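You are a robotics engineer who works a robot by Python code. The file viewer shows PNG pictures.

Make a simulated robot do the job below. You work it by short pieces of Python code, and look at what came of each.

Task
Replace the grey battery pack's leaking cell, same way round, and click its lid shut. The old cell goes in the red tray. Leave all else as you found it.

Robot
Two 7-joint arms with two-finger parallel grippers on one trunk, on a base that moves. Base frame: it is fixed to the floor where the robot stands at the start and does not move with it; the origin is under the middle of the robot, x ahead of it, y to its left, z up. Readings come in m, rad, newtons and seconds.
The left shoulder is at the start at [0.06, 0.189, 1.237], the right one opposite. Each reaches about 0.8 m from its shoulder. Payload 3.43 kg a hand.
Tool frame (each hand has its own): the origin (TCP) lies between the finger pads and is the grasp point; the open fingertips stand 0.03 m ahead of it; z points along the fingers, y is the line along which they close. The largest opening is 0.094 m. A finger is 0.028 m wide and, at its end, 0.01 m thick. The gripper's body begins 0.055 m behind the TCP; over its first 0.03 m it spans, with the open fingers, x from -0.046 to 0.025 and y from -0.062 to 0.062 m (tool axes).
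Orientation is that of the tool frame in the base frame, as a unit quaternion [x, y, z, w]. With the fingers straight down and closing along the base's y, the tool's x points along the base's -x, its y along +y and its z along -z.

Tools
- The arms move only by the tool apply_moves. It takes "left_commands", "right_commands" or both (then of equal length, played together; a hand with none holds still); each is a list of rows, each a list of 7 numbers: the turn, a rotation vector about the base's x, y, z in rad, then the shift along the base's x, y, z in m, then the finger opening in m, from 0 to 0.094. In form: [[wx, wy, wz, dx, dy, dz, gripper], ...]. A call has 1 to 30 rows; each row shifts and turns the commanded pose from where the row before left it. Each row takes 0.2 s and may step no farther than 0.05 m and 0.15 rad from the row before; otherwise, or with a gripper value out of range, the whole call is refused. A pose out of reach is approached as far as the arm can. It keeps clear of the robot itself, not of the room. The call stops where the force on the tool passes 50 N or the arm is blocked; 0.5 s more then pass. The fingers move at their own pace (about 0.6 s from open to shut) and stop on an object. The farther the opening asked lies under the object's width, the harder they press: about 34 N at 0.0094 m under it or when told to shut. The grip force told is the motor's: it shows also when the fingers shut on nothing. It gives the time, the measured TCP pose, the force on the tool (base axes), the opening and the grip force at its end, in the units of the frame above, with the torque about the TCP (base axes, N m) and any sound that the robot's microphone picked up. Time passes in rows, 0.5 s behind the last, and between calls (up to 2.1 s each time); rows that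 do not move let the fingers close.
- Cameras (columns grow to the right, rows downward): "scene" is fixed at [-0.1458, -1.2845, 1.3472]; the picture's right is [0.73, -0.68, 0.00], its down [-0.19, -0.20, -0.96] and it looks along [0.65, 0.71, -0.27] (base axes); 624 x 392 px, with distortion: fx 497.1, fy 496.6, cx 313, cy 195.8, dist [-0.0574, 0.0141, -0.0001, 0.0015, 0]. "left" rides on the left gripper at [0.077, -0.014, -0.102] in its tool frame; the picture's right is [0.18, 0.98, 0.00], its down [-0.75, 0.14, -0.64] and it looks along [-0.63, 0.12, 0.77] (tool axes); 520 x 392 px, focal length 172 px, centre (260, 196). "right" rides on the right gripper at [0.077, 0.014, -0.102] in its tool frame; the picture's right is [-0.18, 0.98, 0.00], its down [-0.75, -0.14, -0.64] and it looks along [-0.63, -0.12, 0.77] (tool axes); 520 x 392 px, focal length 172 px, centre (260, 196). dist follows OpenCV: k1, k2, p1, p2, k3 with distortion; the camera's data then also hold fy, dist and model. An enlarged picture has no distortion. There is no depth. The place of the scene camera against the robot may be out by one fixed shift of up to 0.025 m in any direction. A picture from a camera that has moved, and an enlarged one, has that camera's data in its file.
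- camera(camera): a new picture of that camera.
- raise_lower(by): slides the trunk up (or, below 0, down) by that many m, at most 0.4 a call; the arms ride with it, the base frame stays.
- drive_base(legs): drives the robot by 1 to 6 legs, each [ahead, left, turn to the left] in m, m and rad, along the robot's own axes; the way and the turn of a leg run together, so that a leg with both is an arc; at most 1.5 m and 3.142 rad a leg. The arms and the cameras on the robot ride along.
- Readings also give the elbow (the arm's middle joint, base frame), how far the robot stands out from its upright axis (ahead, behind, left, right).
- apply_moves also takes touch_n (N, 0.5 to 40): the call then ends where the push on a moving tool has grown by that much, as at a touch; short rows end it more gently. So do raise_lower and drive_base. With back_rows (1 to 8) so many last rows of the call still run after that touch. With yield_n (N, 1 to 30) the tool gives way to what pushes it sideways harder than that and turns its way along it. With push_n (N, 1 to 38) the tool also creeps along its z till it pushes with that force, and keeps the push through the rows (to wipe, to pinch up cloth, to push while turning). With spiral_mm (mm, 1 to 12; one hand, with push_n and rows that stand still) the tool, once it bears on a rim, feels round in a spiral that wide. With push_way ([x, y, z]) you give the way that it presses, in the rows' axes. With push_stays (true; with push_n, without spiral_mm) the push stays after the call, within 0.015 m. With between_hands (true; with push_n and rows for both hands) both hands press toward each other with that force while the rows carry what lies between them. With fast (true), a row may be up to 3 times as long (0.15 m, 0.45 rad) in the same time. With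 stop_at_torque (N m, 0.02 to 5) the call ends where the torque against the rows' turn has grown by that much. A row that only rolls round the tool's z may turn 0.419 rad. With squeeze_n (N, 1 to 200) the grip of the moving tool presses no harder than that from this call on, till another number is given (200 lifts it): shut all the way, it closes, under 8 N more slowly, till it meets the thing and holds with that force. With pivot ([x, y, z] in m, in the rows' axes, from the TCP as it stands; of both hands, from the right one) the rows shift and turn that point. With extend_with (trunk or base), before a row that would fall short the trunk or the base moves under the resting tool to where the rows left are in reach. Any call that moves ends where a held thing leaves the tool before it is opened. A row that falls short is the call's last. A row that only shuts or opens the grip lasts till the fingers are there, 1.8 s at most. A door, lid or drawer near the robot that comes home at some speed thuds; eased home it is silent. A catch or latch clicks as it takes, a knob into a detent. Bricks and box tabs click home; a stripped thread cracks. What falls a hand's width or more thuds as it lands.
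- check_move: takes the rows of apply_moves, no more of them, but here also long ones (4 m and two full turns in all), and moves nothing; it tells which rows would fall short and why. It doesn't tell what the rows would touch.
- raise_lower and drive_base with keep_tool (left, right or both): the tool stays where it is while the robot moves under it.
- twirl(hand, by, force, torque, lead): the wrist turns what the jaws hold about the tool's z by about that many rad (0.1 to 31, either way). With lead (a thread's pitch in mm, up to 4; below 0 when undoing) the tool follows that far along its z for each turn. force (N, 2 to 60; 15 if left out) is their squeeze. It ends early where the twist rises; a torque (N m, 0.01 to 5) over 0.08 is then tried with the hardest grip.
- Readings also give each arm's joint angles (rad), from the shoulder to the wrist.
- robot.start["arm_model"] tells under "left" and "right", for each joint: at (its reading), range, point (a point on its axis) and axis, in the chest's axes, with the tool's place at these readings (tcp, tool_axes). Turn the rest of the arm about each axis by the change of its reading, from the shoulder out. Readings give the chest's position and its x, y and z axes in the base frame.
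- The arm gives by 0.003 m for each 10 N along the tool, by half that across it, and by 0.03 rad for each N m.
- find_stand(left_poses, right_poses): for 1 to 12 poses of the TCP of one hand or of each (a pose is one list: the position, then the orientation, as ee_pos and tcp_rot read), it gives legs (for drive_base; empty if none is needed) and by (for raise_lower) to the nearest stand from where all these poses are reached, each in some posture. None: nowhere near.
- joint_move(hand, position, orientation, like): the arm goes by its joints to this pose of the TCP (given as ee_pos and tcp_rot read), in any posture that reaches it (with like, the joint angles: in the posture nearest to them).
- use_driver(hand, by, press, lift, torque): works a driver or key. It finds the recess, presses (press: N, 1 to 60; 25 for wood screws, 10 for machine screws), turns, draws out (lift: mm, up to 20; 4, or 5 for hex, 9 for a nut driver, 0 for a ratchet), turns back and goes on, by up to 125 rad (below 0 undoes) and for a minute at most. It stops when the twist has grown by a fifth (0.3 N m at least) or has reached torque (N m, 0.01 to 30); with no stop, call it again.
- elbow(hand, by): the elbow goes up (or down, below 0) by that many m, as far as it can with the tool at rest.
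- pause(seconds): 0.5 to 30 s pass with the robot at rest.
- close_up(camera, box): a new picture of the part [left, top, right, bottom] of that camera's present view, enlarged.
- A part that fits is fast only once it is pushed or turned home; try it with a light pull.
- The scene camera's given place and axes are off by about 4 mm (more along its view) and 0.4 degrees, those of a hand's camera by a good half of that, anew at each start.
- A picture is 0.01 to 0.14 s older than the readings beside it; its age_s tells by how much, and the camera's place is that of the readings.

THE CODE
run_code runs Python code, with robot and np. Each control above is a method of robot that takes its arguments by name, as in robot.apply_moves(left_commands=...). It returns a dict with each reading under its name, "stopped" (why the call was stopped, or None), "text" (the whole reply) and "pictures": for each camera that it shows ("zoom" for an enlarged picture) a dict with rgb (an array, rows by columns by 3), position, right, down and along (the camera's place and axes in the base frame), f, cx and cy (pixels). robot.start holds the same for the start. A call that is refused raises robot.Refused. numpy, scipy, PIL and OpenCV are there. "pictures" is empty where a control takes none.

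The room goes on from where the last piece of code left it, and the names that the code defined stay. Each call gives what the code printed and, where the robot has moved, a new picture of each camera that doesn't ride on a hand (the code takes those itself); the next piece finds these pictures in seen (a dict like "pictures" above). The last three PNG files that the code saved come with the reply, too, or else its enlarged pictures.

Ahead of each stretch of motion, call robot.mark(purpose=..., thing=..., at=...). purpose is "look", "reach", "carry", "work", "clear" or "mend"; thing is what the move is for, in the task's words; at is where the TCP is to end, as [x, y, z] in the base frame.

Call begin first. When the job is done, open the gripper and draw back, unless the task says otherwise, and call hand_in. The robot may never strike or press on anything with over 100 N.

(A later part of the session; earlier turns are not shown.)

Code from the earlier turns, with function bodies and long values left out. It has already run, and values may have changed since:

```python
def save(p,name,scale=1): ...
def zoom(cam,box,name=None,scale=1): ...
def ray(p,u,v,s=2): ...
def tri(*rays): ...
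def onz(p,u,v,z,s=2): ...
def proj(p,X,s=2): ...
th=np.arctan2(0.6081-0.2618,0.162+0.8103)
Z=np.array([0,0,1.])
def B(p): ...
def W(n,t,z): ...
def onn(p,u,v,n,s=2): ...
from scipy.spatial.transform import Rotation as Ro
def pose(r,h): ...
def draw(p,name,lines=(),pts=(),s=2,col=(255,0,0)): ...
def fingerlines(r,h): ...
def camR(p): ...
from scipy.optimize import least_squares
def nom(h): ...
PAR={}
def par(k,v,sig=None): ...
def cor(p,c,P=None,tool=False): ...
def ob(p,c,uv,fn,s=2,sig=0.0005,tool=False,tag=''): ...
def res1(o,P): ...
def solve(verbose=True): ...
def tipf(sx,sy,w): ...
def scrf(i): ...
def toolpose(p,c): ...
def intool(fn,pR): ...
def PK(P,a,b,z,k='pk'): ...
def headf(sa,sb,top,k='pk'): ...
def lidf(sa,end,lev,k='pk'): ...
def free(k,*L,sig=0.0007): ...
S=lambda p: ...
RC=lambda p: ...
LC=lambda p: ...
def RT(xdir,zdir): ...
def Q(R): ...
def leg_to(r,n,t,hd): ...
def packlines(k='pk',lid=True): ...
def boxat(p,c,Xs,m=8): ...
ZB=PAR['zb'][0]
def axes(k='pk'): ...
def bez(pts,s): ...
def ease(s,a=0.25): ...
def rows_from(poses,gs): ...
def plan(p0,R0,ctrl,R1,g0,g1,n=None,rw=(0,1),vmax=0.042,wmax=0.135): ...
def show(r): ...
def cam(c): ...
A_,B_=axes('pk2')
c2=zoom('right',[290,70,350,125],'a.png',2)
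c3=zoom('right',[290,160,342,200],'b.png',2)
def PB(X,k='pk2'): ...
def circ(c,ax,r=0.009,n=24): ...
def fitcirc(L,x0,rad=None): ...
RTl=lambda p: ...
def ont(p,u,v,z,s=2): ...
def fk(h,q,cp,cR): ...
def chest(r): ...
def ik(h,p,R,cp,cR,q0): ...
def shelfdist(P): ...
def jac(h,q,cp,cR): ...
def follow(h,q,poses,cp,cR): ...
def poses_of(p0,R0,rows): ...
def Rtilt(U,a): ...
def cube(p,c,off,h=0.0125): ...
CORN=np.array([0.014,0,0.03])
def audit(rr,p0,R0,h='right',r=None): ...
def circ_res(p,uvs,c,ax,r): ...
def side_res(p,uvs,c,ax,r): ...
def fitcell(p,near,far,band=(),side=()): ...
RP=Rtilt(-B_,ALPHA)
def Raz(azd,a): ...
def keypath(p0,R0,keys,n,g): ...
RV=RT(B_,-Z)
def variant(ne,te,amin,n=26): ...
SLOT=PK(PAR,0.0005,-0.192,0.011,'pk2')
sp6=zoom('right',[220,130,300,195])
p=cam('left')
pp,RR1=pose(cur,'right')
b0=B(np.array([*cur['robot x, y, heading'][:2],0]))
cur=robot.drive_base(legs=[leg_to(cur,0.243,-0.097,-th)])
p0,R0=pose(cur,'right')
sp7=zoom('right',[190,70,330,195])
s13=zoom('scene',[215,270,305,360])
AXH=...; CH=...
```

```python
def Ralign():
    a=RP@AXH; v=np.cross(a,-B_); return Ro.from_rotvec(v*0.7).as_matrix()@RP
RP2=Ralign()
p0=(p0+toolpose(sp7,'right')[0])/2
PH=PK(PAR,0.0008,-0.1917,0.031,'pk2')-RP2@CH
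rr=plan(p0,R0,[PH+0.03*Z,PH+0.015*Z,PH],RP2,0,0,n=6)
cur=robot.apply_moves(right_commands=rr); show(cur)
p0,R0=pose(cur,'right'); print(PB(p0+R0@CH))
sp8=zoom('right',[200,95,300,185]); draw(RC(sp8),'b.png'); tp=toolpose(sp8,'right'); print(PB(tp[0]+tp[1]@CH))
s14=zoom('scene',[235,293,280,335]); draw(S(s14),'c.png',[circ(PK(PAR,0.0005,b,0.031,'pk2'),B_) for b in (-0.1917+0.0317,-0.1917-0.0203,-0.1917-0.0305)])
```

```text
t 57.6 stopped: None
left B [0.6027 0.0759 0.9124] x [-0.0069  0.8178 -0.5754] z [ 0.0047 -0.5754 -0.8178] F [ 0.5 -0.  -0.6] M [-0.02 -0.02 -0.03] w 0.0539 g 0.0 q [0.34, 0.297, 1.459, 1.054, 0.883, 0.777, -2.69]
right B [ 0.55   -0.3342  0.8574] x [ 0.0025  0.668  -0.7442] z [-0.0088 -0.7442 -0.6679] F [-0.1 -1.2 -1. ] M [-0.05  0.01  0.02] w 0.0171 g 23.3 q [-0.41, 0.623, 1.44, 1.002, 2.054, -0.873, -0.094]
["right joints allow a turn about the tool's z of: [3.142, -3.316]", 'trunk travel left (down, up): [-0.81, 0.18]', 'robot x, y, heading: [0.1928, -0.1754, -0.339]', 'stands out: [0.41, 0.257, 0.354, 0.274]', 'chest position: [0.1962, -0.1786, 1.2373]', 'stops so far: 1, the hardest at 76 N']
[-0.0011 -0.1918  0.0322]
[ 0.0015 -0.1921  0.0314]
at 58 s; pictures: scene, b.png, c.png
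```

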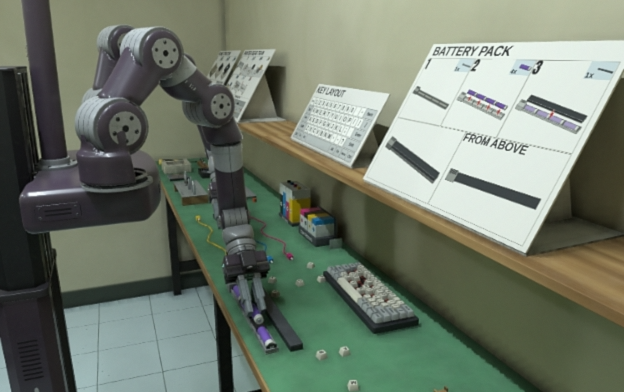

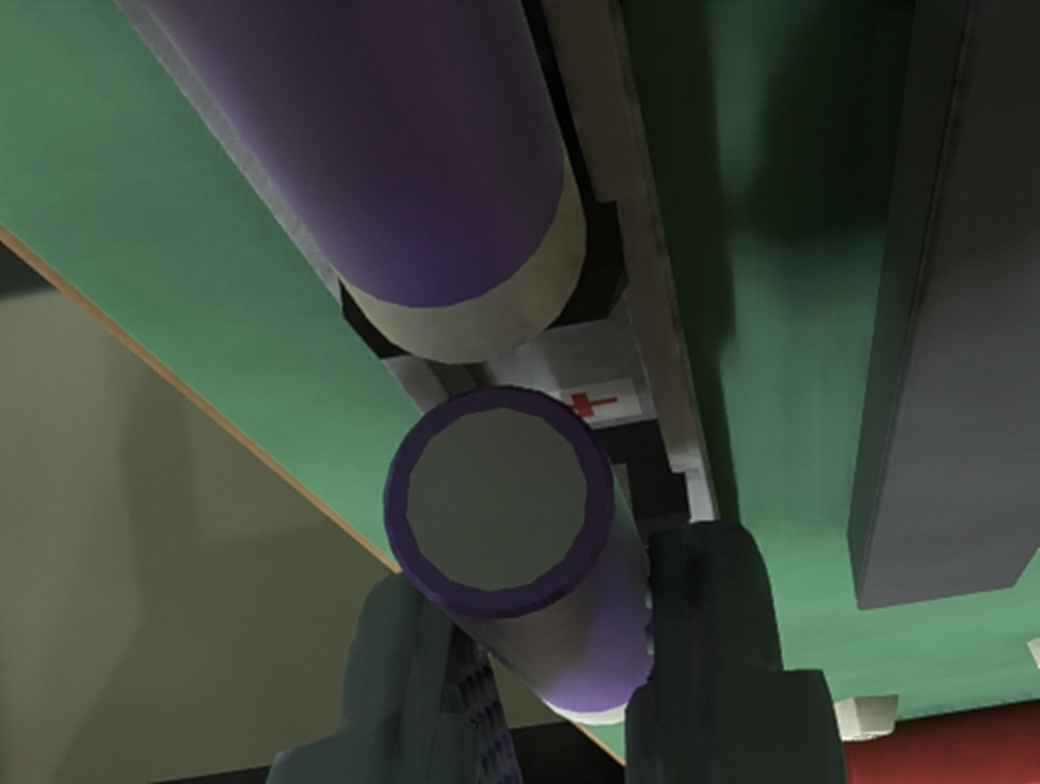

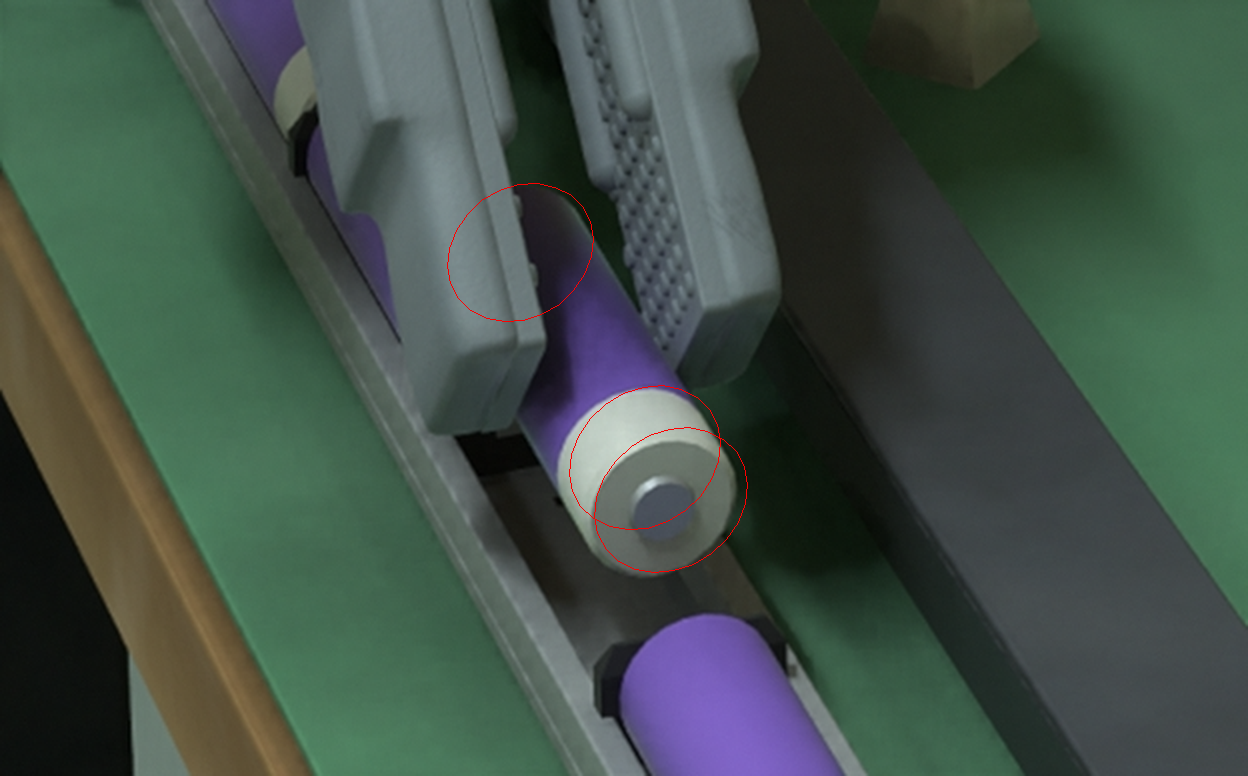

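```python
def moved(p,c,d):
    q=cor(p,c); tp,tR=toolpose(p,c); D=Ro.from_rotvec(d[3:]).as_matrix(); R=D@camR(q)
    q.update(position=tp+d[:3]+D@(q['position']-tp),right=R[:,0],down=R[:,1],along=R[:,2]); return q,tp+d[:3],D@tR
def rres(p,uv,X): o,d=ray(p,*uv); return list(np.cross(X-o,d))
def lres(p,uv,X,ax): o,d=ray(p,*uv); n=np.cross(d,ax); return [(X-o)@n/np.linalg.norm(n)]
def f(x,out=False):
    a0,b2,b3,zw,zt,hb,ht,tk=x[:8]
    P=lambda a,b,z:PK(PAR,a0+a,b,z,'pk2')
    q8,tp,tR=moved(sp8,'right',x[8:14]); q7,_,_=moved(sp7,'right',x[14:20]); q2,_,_=moved(c2,'right',x[20:26]); q3,_,_=moved(c3,'right',x[20:26])
    r=[]
    for p,uv,X in [(S(s14),(603,717),P(-hb,b3-tk,zw)),(S(s14),(787,672),P(hb,b3-tk,zw)),(S(s14),(613,645),P(-ht,b3,zt)),(S(s14),(766,618),P(ht,b3,zt)),
      (S(s13),(520,396),P(-hb,b2-tk,zw)),(S(s13),(600,379),P(hb,b2-tk,zw)),(S(s13),(591,354),P(ht,b2,zt)),
      (q8,(616,200),P(hb,b2+tk,zw)),(q8,(607,318),P(ht,b2,zt)),(q8,(382,357),P(-ht,b2,zt)),(q8,(686,471),P(hb,b3+tk,zw)),
      (q7,(343,320),P(hb,b3+tk,zw)),(q7,(241,387),P(-ht,b3,zt)),(q7,(338,369),P(ht,b3,zt)),(q7,(161,23),P(hb,b2+tk,zw)),(q7,(157,106),P(ht,b2,zt)),
      (q2,(745,213),P(-ht,b3,zt)),(q2,(290,305),P(ht,b3,zt)),(q2,(207,243),P(hb,b3-tk,zw)),(q2,(737,131),P(-hb,b3-tk,zw)),
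      (q3,(747,430),P(-ht,b2,zt)),(q3,(314,492),P(ht,b2,zt)),(q3,(231,365),P(hb,b2-tk,zw)),(q3,(743,289),P(-hb,b2-tk,zw))]: r+=rres(p,uv,X)
    for uv in [(620,0),(717,520)]: r+=lres(q8,uv,P(0.0133,0,zw),B_)
    c=tp+tR@(CH+x[26]*AXH); ax=tR@AXH
    r+=rres(S(s14),(664,511),c+0.0325*ax)+list(0.7*np.array(circ_res(S(s14),[(560,455),(575,423),(605,397),(645,387),(680,393)],c+0.0203*ax,ax,0.009)+circ_res(S(s14),[(535,185),(560,192)],c-0.0317*ax,ax,0.009)))
    if out: return PB(c),np.array([ax@A_,ax@B_,ax[2]]),np.abs(r).max()
    pri=np.tile([0.001]*3+[0.004]*3,3)
    return np.r_[np.array(r)/0.0002,x[8:26]/pri,x[26]/0.0003]
s=least_squares(f,[0.0006,-0.1568,-0.2264,0.0097,0.0167,0.011,0.009,0.0015]+[0]*19,x_scale=0.001)
print(s.x); print(f(s.x,True)); GEO=s.x[:8]; print('slot centre',GEO[0],(GEO[1]+GEO[2])/2)
```

```text
[ 0.0005 -0.1599 -0.2284  0.0104  0.018   0.0109  0.0089  0.0015 -0.0017
  0.0015 -0.0004 -0.002   0.0033 -0.0031 -0.0014  0.0018  0.     -0.0004
  0.0032 -0.0034 -0.0014 -0.0012 -0.0003  0.0014 -0.0007 -0.0005  0.    ]
(array([-0.0008, -0.1914,  0.031 ]), array([-0.0007, -1.    ,  0.0014]), np.float64(0.0004873107122083109))
slot centre 0.0005123276436893668 -0.19416119767643827
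at 58 s; pictures: none, as the robot has not moved
```

```python
d=0.0014*A_-0.0026*B_
cur=robot.apply_moves(right_commands=[[0,0,0,d[0]*.7,d[1]*.7,-0.0015,0.0],[0,0,0,d[0]*.3,d[1]*.3,-0.002,0.0]]); show(cur)
p0,R0=pose(cur,'right'); print(PB(p0+R0@CH))
sp9=zoom('right',[200,95,300,185]); draw(RC(sp9),'b.png'); tp=toolpose(sp9,'right'); print(PB(tp[0]+tp[1]@CH))
s15=zoom('scene',[235,293,280,335]); draw(S(s15),'c.png',pts=[PK(PAR,0.0005,-0.1942-0.0325,0.0275,'pk2')])
```

```text
t 58.4 stopped: None
left B [0.6028 0.0759 0.9124] x [-0.0069  0.8178 -0.5754] z [ 0.0047 -0.5754 -0.8178] F [-0.   0.6  0.4] M [ 0.02 -0.    0.  ] w 0.0539 g 0.1 q [0.34, 0.297, 1.459, 1.054, 0.883, 0.777, -2.69]
right B [ 0.5534 -0.3373  0.8523] x [ 0.0025  0.668  -0.7442] z [-0.0088 -0.7442 -0.6679] F [ 0.   0.2 -1.1] M [-0.05 -0.02  0.  ] w 0.0171 g 23.3 q [-0.398, 0.641, 1.436, 0.99, 2.04, -0.871, -0.094]
["right joints allow a turn about the tool's z of: [3.142, -3.316]", 'trunk travel left (down, up): [-0.81, 0.18]', 'robot x, y, heading: [0.1928, -0.1754, -0.339]', 'stands out: [0.41, 0.257, 0.354, 0.274]', 'chest position: [0.1963, -0.1785, 1.2373]', 'stops so far: 1, the hardest at 76 N']
[ 0.0023 -0.1948  0.0271]
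[ 0.0022 -0.1936  0.0286]
at 58 s; pictures: scene, b.png, c.png
```

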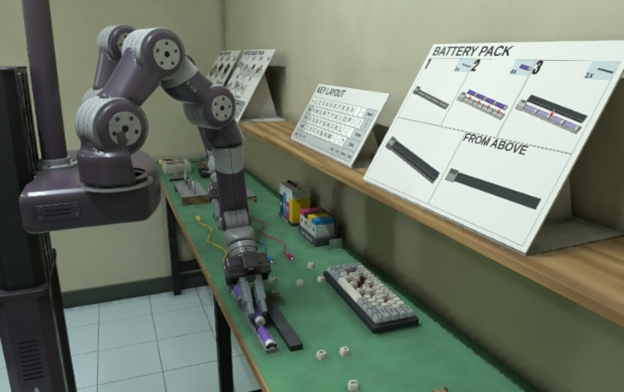

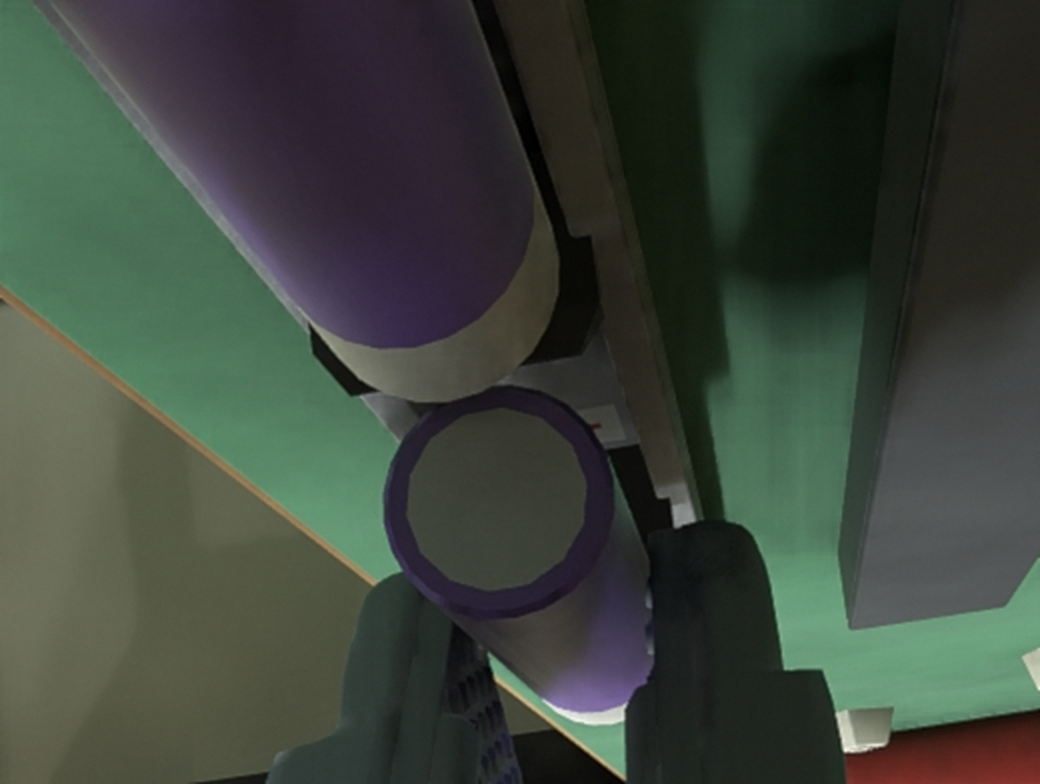

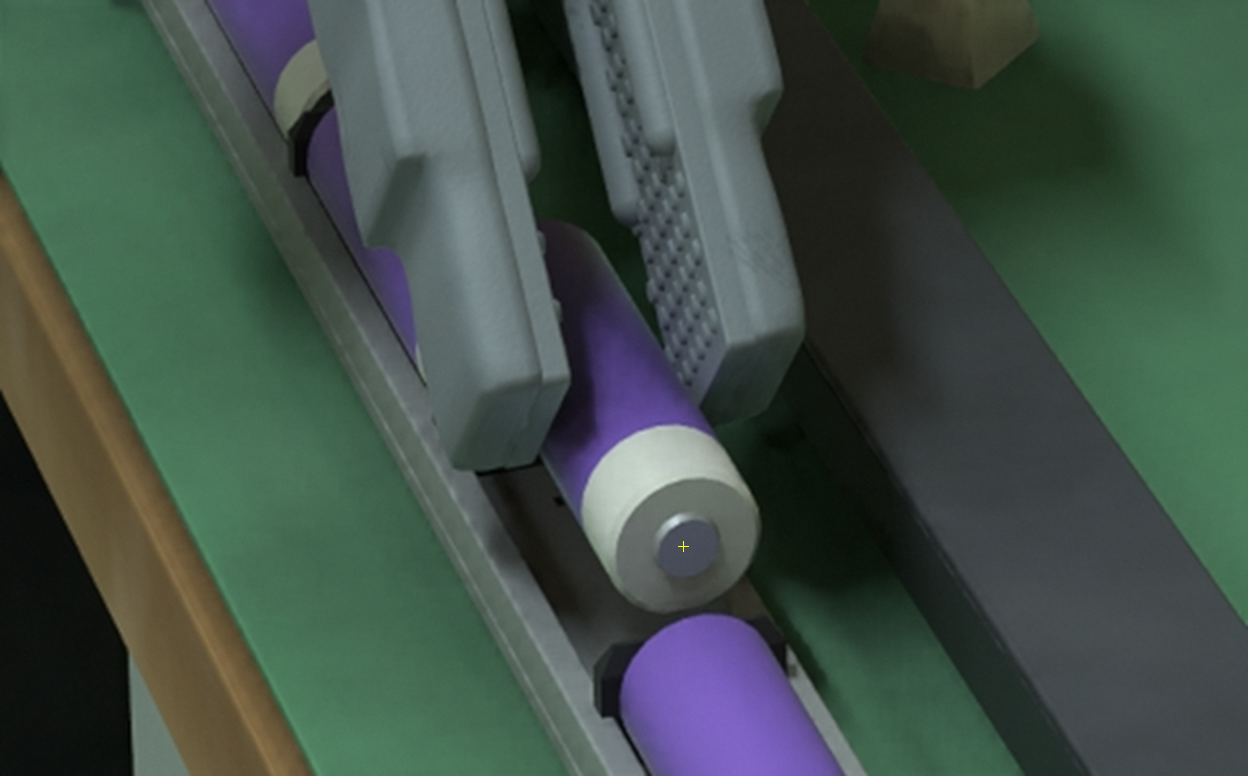

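```python
a0,b2,b3,zw,zt,hb,ht,tk=GEO
Pg=lambda a,b,z:PK(PAR,a0+a,b,z,'pk2')
def f9(x,out=False):
    q,tp,tR=moved(sp9,'right',x); r=[]
    for uv,X in [((591,236),Pg(hb,b2+tk,zw)),((582,355),Pg(ht,b2,zt)),((352,395),Pg(-ht,b2,zt)),((669,498),Pg(hb,b3+tk,zw))]: r+=rres(q,uv,X)
    c=tp+tR@CH; ax=tR@AXH; r+=rres(S(s15),(689,548),c+0.0325*ax)
    if out: return PB(c),np.array([ax@A_,ax@B_,ax[2]]),np.abs(r).max()
    return np.r_[np.array(r)/0.0002,x/([0.001]*3+[0.004]*3)]
s=least_squares(f9,np.zeros(6),x_scale=0.001); cc,_,_=f9(s.x,True); print(f9(s.x,True))
e=np.array([a0,(b2+b3)/2])-cc[:2]; print(e)
if np.abs(e).max()<0.0012:
    d=e[0]*A_+e[1]*B_
    cur=robot.apply_moves(right_commands=[[0,0,0,d[0],d[1],-0.002,0.0]]+[[0,0,0,0,0,-0.002,0.0]]*7,touch_n=2.5); show(cur)
    p0,R0=pose(cur,'right'); print(PB(p0+R0@CH))
    sp10=zoom('right',[200,110,300,200]); draw(RC(sp10),'b.png'); tp=toolpose(sp10,'right'); print(PB(tp[0]+tp[1]@CH))
    s16=zoom('scene',[235,293,280,335],'c.png',2)
```

```text
(array([ 0.0013, -0.1941,  0.0272]), array([ 0.0001, -1.    , -0.0002]), np.float64(0.000249326773094298))
[-0.0008 -0.0001]
t 60.5 stopped: stopped in row 8 (right hand): the force on the tool changed by as much as was asked; the commanded pose now lies on the row's line, as far along as the tool got
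left B [0.6028 0.0763 0.9117] x [-0.0069  0.8178 -0.5754] z [ 0.0047 -0.5754 -0.8178] F [ 0.7 -0.1  0.1] M [0.02 0.01 0.02] w 0.0539 g 0.1 q [0.34, 0.297, 1.459, 1.054, 0.883, 0.777, -2.69]
right B [ 0.5513 -0.3377  0.8402] x [ 0.0025  0.668  -0.7442] z [-0.0088 -0.7442 -0.6679] F [ 0.3  0.1 -0.5] M [ 0.02 -0.02  0.01] w 0.0171 g 23.1 q [-0.398, 0.698, 1.428, 0.953, 2.033, -0.866, -0.08]
["right joints allow a turn about the tool's z of: [3.142, -3.316]", 'trunk travel left (down, up): [-0.81, 0.18]', 'robot x, y, heading: [0.1928, -0.1754, -0.339]', 'stands out: [0.41, 0.257, 0.354, 0.274]', 'chest position: [0.1963, -0.1786, 1.2373]', 'stops so far: 1, the hardest at 76 N', "stopped in row 8 (right hand): the force on the tool changed by as much as was asked; the commanded pose now lies on the row's line, as far along as the tool got"]
[ 0.0001 -0.1953  0.015 ]
[ 0.0017 -0.1954  0.0156]
at 61 s; pictures: scene, b.png, c.png
```

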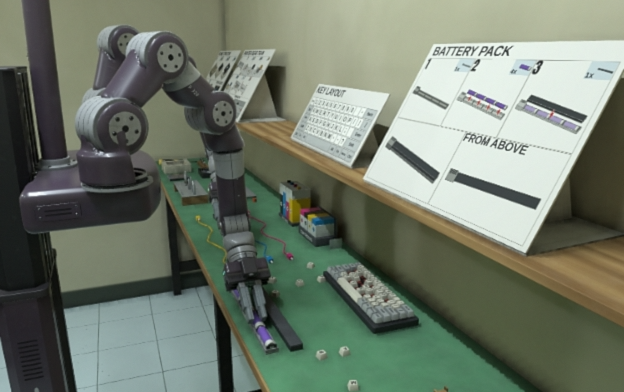

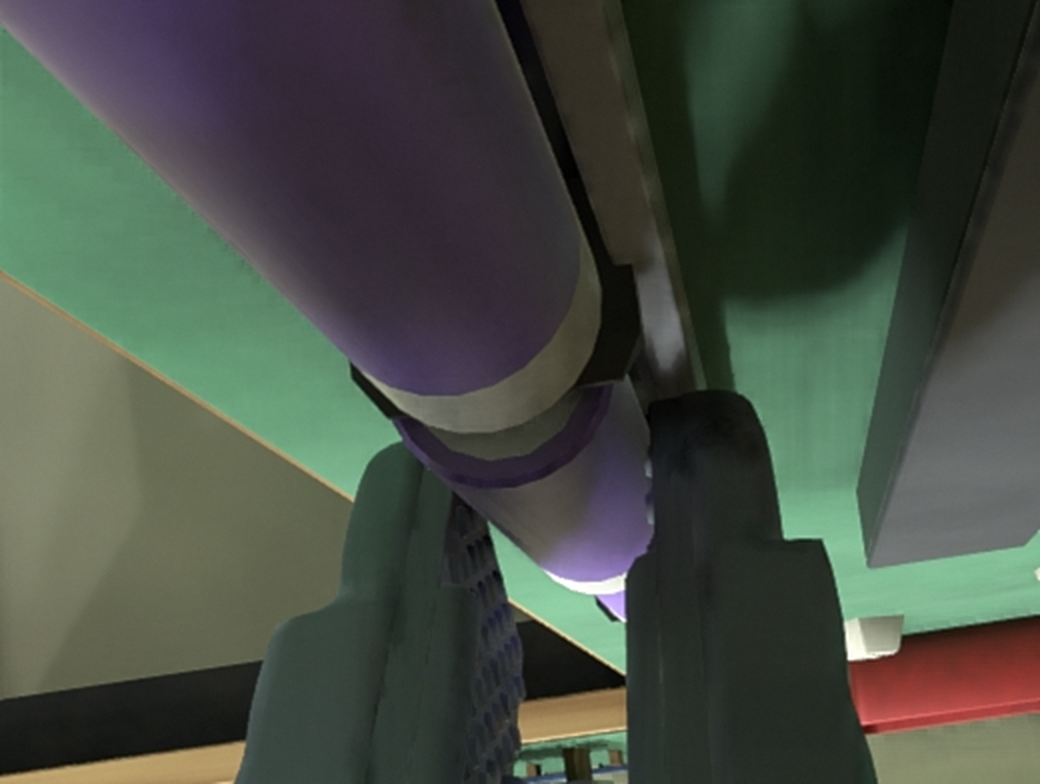

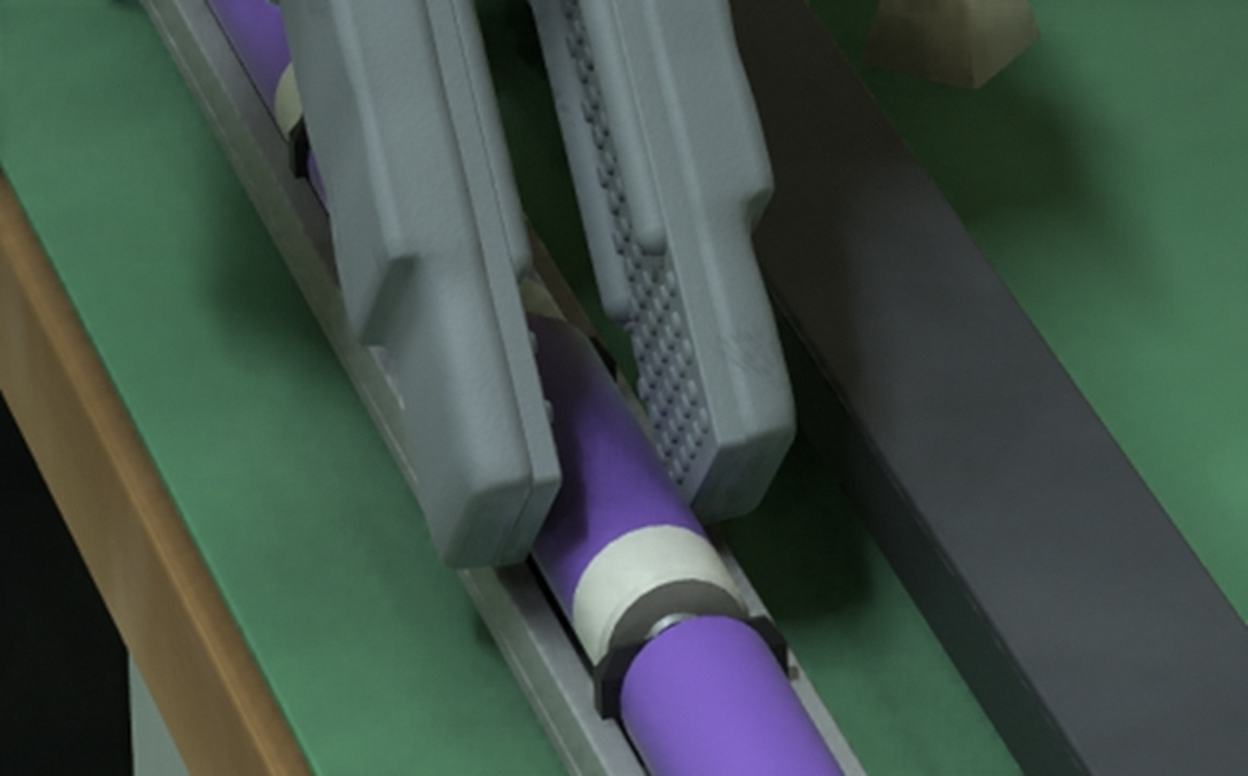

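```python
robot.mark(purpose='clear',thing="new cell in the battery pack",at=(p0+0.03*Z).tolist())
cur=robot.apply_moves(right_commands=[[0,0,0,0,0,0,0.025]]); show(cur)
sp10=zoom('right',[200,110,300,200]); draw(RC(sp10),'b.png')
s16=zoom('scene',[235,293,280,335],'c.png',2)
s17=zoom('scene',[255,320,315,360],'a.png',2)
```

```text
t 61.2 stopped: None
left B [0.6027 0.0764 0.9116] x [-0.0069  0.8178 -0.5754] z [ 0.0047 -0.5754 -0.8178] F [-0.6 -0.   0.3] M [-0.01 -0.01  0.03] w 0.0539 g 0.1 q [0.34, 0.297, 1.459, 1.054, 0.883, 0.777, -2.69]
right B [ 0.5513 -0.3363  0.8404] x [ 0.0053  0.666  -0.7459] z [-0.0065 -0.7459 -0.666 ] F [1.2 0.3 0.9] M [0.   0.02 0.02] w 0.025 g 0.0 q [-0.401, 0.702, 1.424, 0.949, 2.033, -0.869, -0.077]
["right joints allow a turn about the tool's z of: [3.142, -3.316]", 'trunk travel left (down, up): [-0.81, 0.18]', 'robot x, y, heading: [0.1928, -0.1754, -0.339]', 'stands out: [0.41, 0.257, 0.355, 0.274]', 'chest position: [0.1962, -0.1785, 1.2373]', 'stops so far: 1, the hardest at 76 N']
at 61 s; pictures: scene, b.png, c.png, a.png
```

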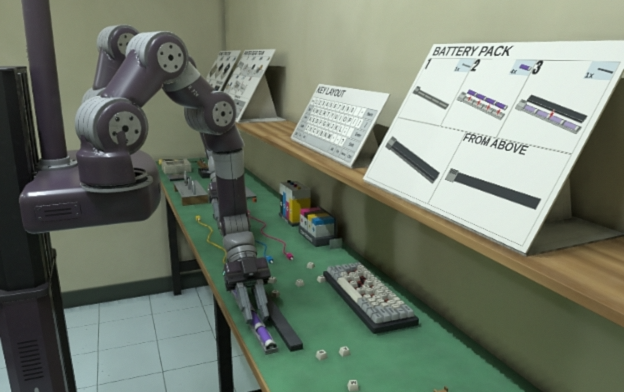

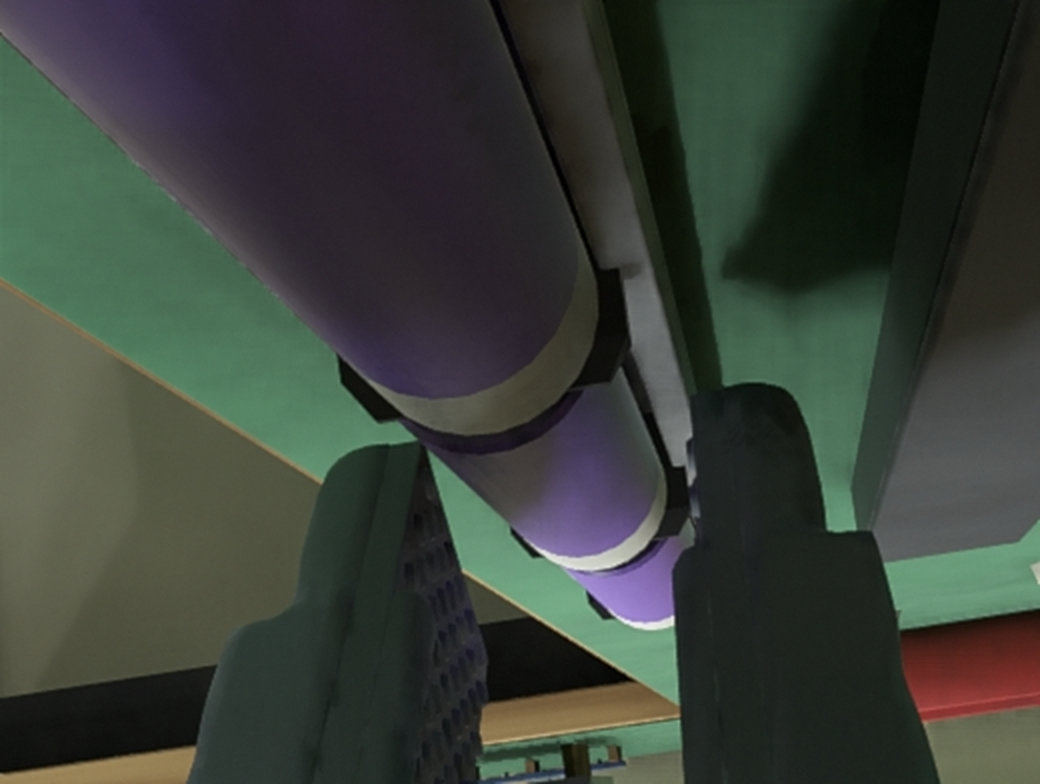

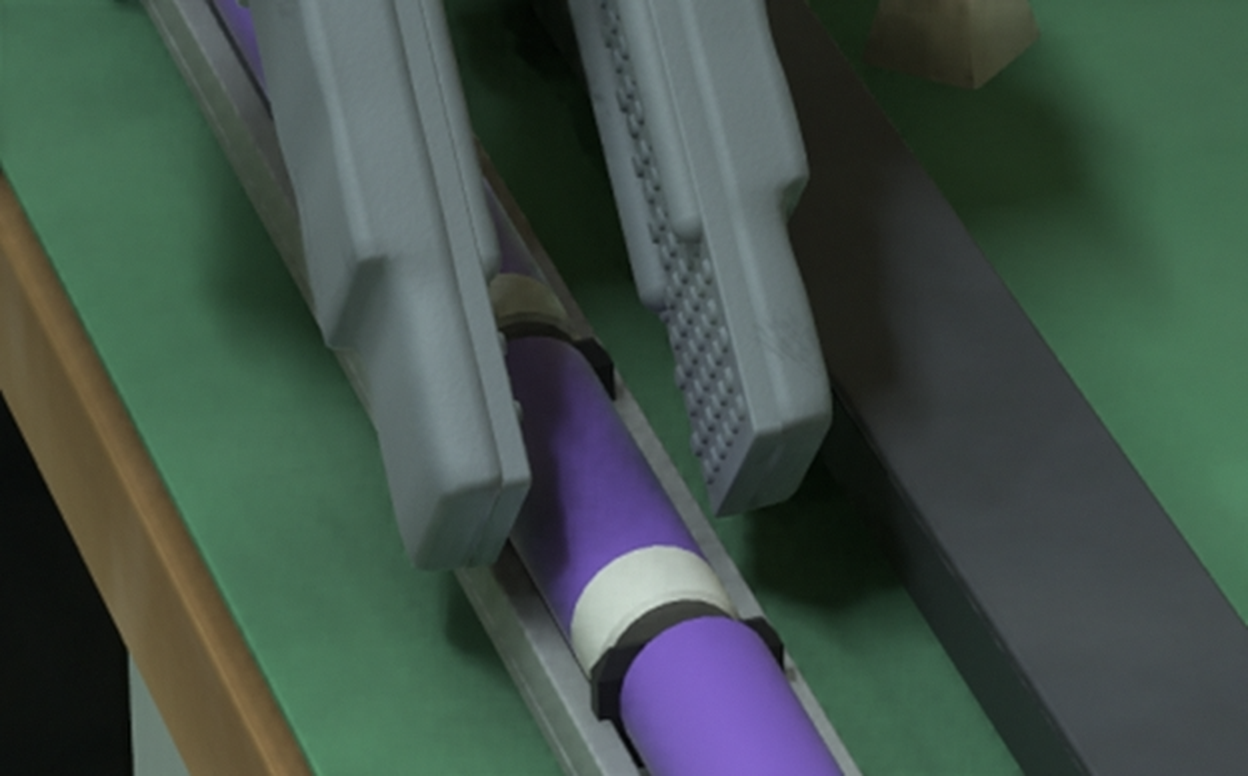

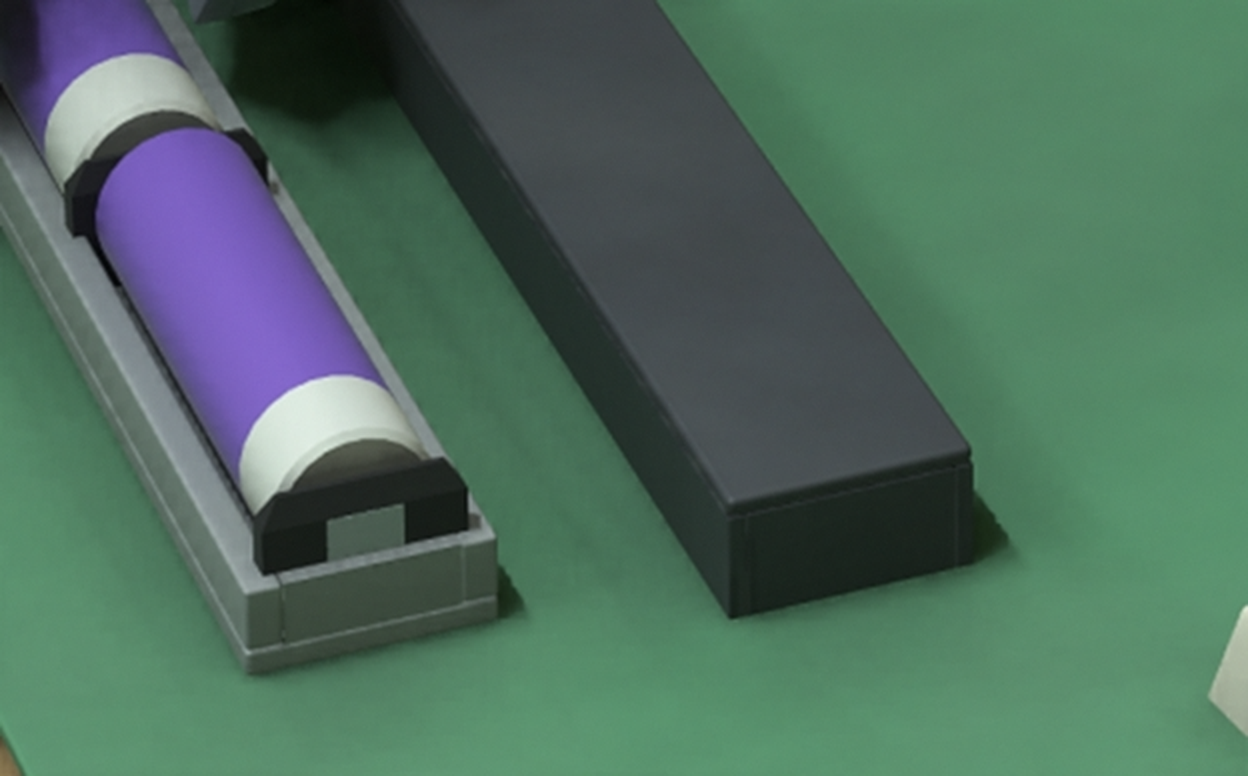

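```python
def atb(p,uv,b):
    o,d=ray(p,*uv); o=PB(o); d=np.array([d@A_,d@B_,d[2]]); return o+d*(b-o[1])/d[1]
def cz(p,uvs,b):
    X=np.array([atb(p,uv,b) for uv in uvs]); return least_squares(lambda x:np.hypot(X[:,0]-x[0],X[:,2]-x[1])-0.0092,[0,0.011]).x
s11o=zoom('scene',[235,295,275,335])
print('old band',cz(S(s11o),[(622,600),(640,565),(675,539),(715,530),(750,537)],-0.2125),'new band',cz(S(s16),[(571,622),(585,585),(615,558),(660,545),(695,552)],-0.2125))
print('old minus top',atb(S(s11o),(585,309),-0.16),'new',atb(S(s16),(538,336),-0.16))
z0=lambda p,uv,z:PB(onz(S(p),*uv,ZB+z))
print('case tail',z0(s17,(248,674),0),z0(s17,(498,617),0),z0(s17,(246,592),.0097),z0(s17,(497,538),.0097))
print('lid tail',z0(s17,(731,618),0),z0(s17,(974,563),0),z0(s17,(728,504),.0134),z0(s17,(972,449),.0134))
print('lid head',z0(s13,(550,141),.0134),z0(s13,(553,184),0),'tail s13',z0(s13,(884,652),.0134),z0(s13,(888,701),0))
print('case head',z0(s13,(378,166),.0097),z0(s13,(379,197),0))
```

```text
old band [0.0004 0.0111] new band [-0.      0.0108]
old minus top [ 0.0027 -0.16    0.0199] new [ 0.0023 -0.16    0.0195]
case tail [-0.0135 -0.3005 -0.0001] [ 0.0131 -0.3008 -0.0001] [-0.0136 -0.3009  0.0096] [ 0.013  -0.3015  0.0096]
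lid tail [ 0.0351 -0.3101 -0.0001] [ 0.0617 -0.3104 -0.0001] [ 0.0349 -0.3102  0.0133] [ 0.0616 -0.3104  0.0133]
lid head [ 0.0353 -0.0286  0.0133] [ 0.0356 -0.0292 -0.0001] tail s13 [ 0.0348 -0.3098  0.0133] [ 0.0358 -0.3093 -0.0001]
case head [-0.0126 -0.0179  0.0096] [-0.0127 -0.018  -0.0001]
at 61 s; pictures: 190_zoom.png
```

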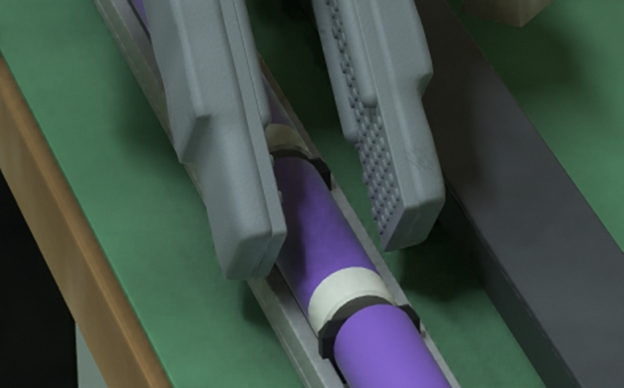

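```python
PLG=PK(PAR,0.0488,-0.170,0.0338,'pk2')
p0,R0=pose(cur,'right'); p0=(p0+toolpose(sp10,'right')[0])/2
rr=plan(p0,R0,[p0+0.035*Z,p0+0.045*Z,PLG+0.05*Z,PLG+0.04*Z,PLG+0.014*Z],RV,0.025,0.04,n=12,rw=(0.1,0.95))
A=np.array(rr); print(np.linalg.norm(A[:,:3],axis=1).max()); print(np.array([PB(p+R@CORN) for p,R in poses_of(p0,R0,rr)]))
ck=robot.check_move(right_commands=rr+[[0,0,0,0,0,-0.014,0.04]])['text']; print(ck)
if ck.startswith('every'):
    robot.mark(purpose='reach',thing="battery pack's lid",at=PLG.tolist())
    cur=robot.apply_moves(right_commands=rr,squeeze_n=200); show(cur); print(PB(pose(cur,'right')[0]))
    lg=zoom('right',[100,0,340,215]); draw(RC(lg),'a.png'); print(PB(toolpose(lg,'right')[0]))
    s18=zoom('scene',[215,270,305,360]); draw(S(s18),'c.png',fingerlines(cur,'right'))
```

```text
0.11005493405126854
[[ 0.0012 -0.1938  0.0143]
 [ 0.0013 -0.1937  0.0228]
 [ 0.0029 -0.1913  0.0331]
 [ 0.0076 -0.1868  0.0411]
 [ 0.0154 -0.1814  0.0453]
 [ 0.025  -0.1757  0.0464]
 [ 0.0346 -0.1699  0.0448]
 [ 0.0424 -0.1645  0.0407]
 [ 0.0471 -0.1599  0.034 ]
 [ 0.0486 -0.1568  0.0263]
 [ 0.0488 -0.156   0.0202]
 [ 0.0488 -0.156   0.0178]]
every row is in reach
t 64.0 stopped: None
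left B [0.6026 0.076  0.9118] x [-0.0071  0.8193 -0.5733] z [ 0.0043 -0.5733 -0.8194] F [0.7 0.1 0.2] M [-0.   -0.02  0.  ] w 0.0539 g 0.2 q [0.34, 0.295, 1.461, 1.056, 0.883, 0.777, -2.69]
right B [ 0.5993 -0.3266  0.8463] x [0.0016 1.     0.0016] z [ 0.0012  0.0016 -1.    ] F [ 0.7 -0.5  0. ] M [-0.01  0.01  0.01] w 0.0381 g 0.1 q [0.126, 0.709, 0.866, 1.567, 2.197, 0.002, -0.747]
["right joints allow a turn about the tool's z of: [4.363, -6.283]", 'trunk travel left (down, up): [-0.81, 0.18]', 'robot x, y, heading: [0.1928, -0.1754, -0.339]', 'stands out: [0.411, 0.257, 0.354, 0.276]', 'chest position: [0.1962, -0.179, 1.2373]', 'stops so far: 1, the hardest at 76 N']
[ 0.048  -0.1706  0.0471]
[ 0.0489 -0.17    0.0476]
at 64 s; pictures: scene, a.png, c.png
```

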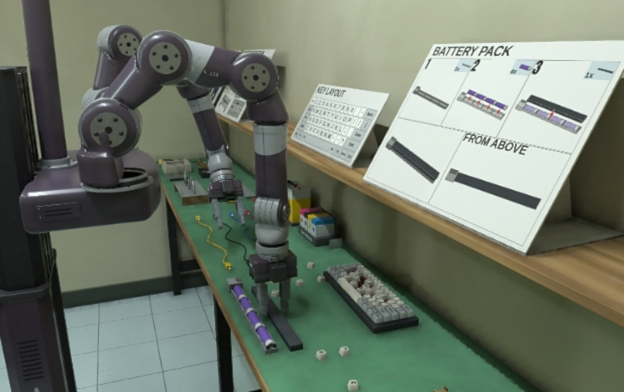

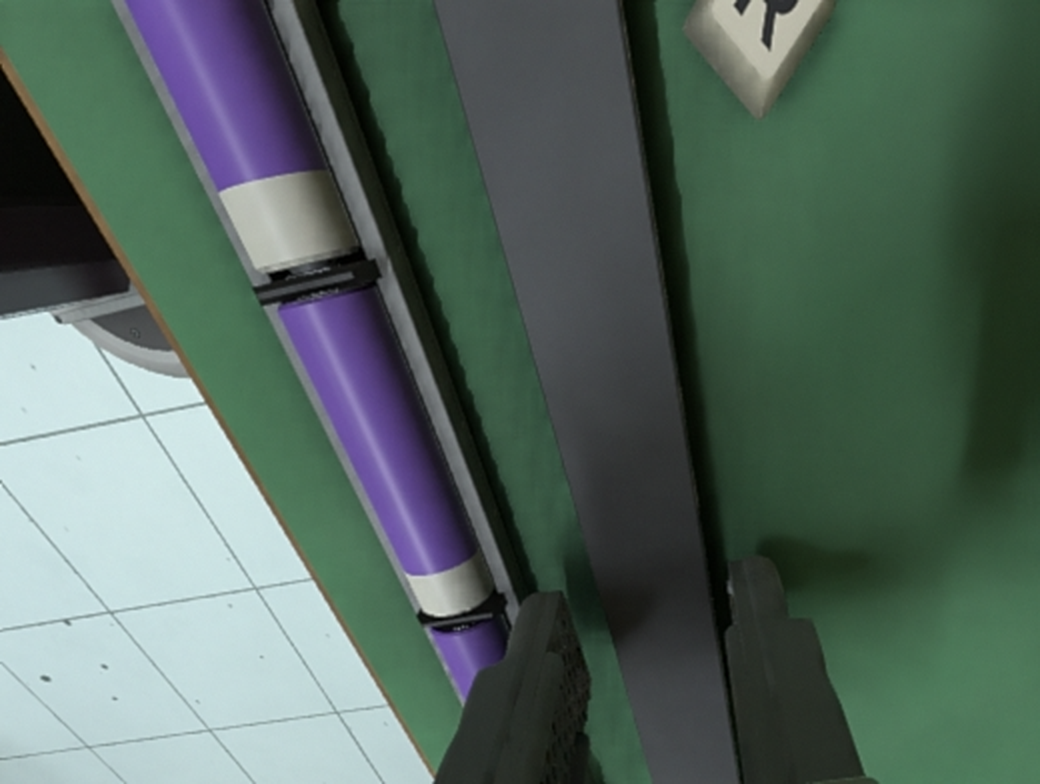

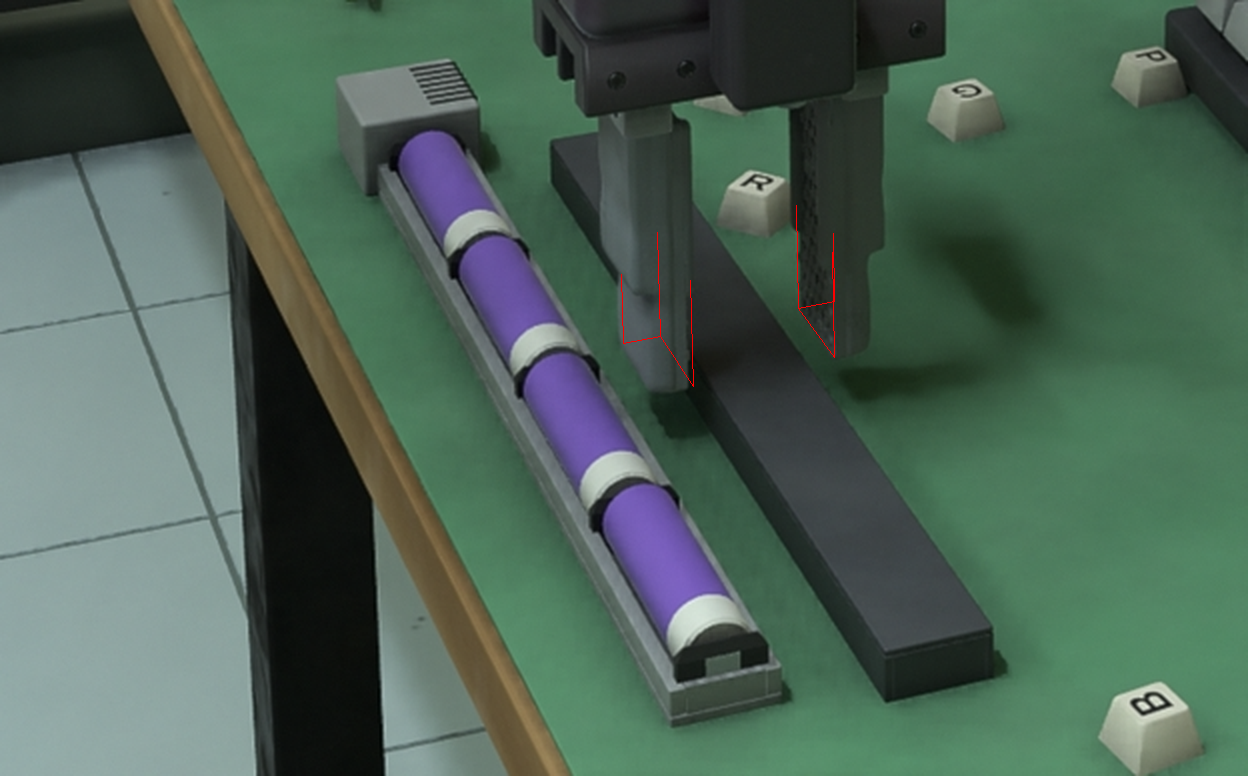

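```python
E=[ont(lg,u,v,0.0333) for u,v in [(435,0),(644,780),(620,0),(737,780)]]; print(E)
Ls=np.polyfit([E[0][0],E[1][0]],[E[0][1],E[1][1]],1); Rs=np.polyfit([E[2][0],E[3][0]],[E[2][1],E[3][1]],1); mid=(Ls+Rs)/2; print(mid,Rs-Ls)
p0,R0=pose(cur,'right'); d=R0[:,1]*np.clip(mid[1]-0.0004,-0.002,0.002); print(B(d))
cur=robot.apply_moves(right_commands=[[0,0,0,d[0],d[1],-0.006,0.034],[0,0,0,0,0,-0.005,0.033],[0,0,0,0,0,-0.0025,0.033]]); show(cur)
if not cur['stopped']:
    cur=robot.apply_moves(right_commands=[[0,0,0,0,0,0,0.0]]); show(cur); print(PB(pose(cur,'right')[0]))
lg2=zoom('right',[100,0,340,215]); draw(RC(lg2),'a.png'); print(PB(toolpose(lg2,'right')[0]))
s19=zoom('scene',[255,320,315,360],'b.png',2)
s20=zoom('scene',[222,270,282,310],'c.png',2)
```

```text
[array([ 0.1072, -0.0117,  0.0333]), array([-0.0551, -0.014 ,  0.0333]), array([0.1024, 0.0146, 0.0333]), array([-0.0602,  0.0141,  0.0333])]
[0.0086 0.0006] [-0.0109  0.0275]
[ 0.0002 -0.      0.    ]
t 64.8 stopped: None
left B [0.6029 0.076  0.9117] x [-0.0066  0.8187 -0.5742] z [ 0.0058 -0.5741 -0.8187] F [ 0.2 -0.6  1. ] M [ 0.    0.02 -0.01] w 0.0539 g 0.1 q [0.34, 0.295, 1.461, 1.056, 0.883, 0.777, -2.69]
right B [ 0.5988 -0.327   0.8329] x [0.0016 1.     0.    ] z [ 0.  0. -1.] F [0.8 0.4 0.1] M [ 0.    0.02 -0.02] w 0.0331 g 0.1 q [0.126, 0.737, 0.908, 1.497, 2.192, 0.002, -0.74]
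["right joints allow a turn about the tool's z of: [4.363, -6.283]", 'trunk travel left (down, up): [-0.81, 0.18]', 'robot x, y, heading: [0.1928, -0.1754, -0.339]', 'stands out: [0.411, 0.257, 0.354, 0.276]', 'chest position: [0.1963, -0.1791, 1.2373]', 'stops so far: 1, the hardest at 76 N']
t 65.4 stopped: None
left B [0.6028 0.0759 0.9117] x [-0.0066  0.8187 -0.5742] z [ 0.0058 -0.5741 -0.8187] F [ 0.3 -0.1  0.3] M [ 0.01 -0.02  0.01] w 0.0539 g 0.1 q [0.34, 0.295, 1.459, 1.054, 0.883, 0.777, -2.69]
right B [ 0.5986 -0.3275  0.8333] x [0.0016 1.     0.    ] z [ 0.  0. -1.] F [-0.   0.1  0.3] M [0.02 0.04 0.01] w 0.0262 g 33.8 q [0.127, 0.737, 0.906, 1.501, 2.19, 0.002, -0.742]
["right joints allow a turn about the tool's z of: [4.363, -6.283]", 'trunk travel left (down, up): [-0.81, 0.18]', 'robot x, y, heading: [0.1928, -0.1754, -0.339]', 'stands out: [0.411, 0.257, 0.354, 0.277]', 'chest position: [0.1963, -0.1791, 1.2373]', 'stops so far: 1, the hardest at 76 N']
[ 0.0473 -0.1716  0.0341]
[ 0.0489 -0.1708  0.0339]
at 65 s; pictures: scene, a.png, b.png, c.png
```

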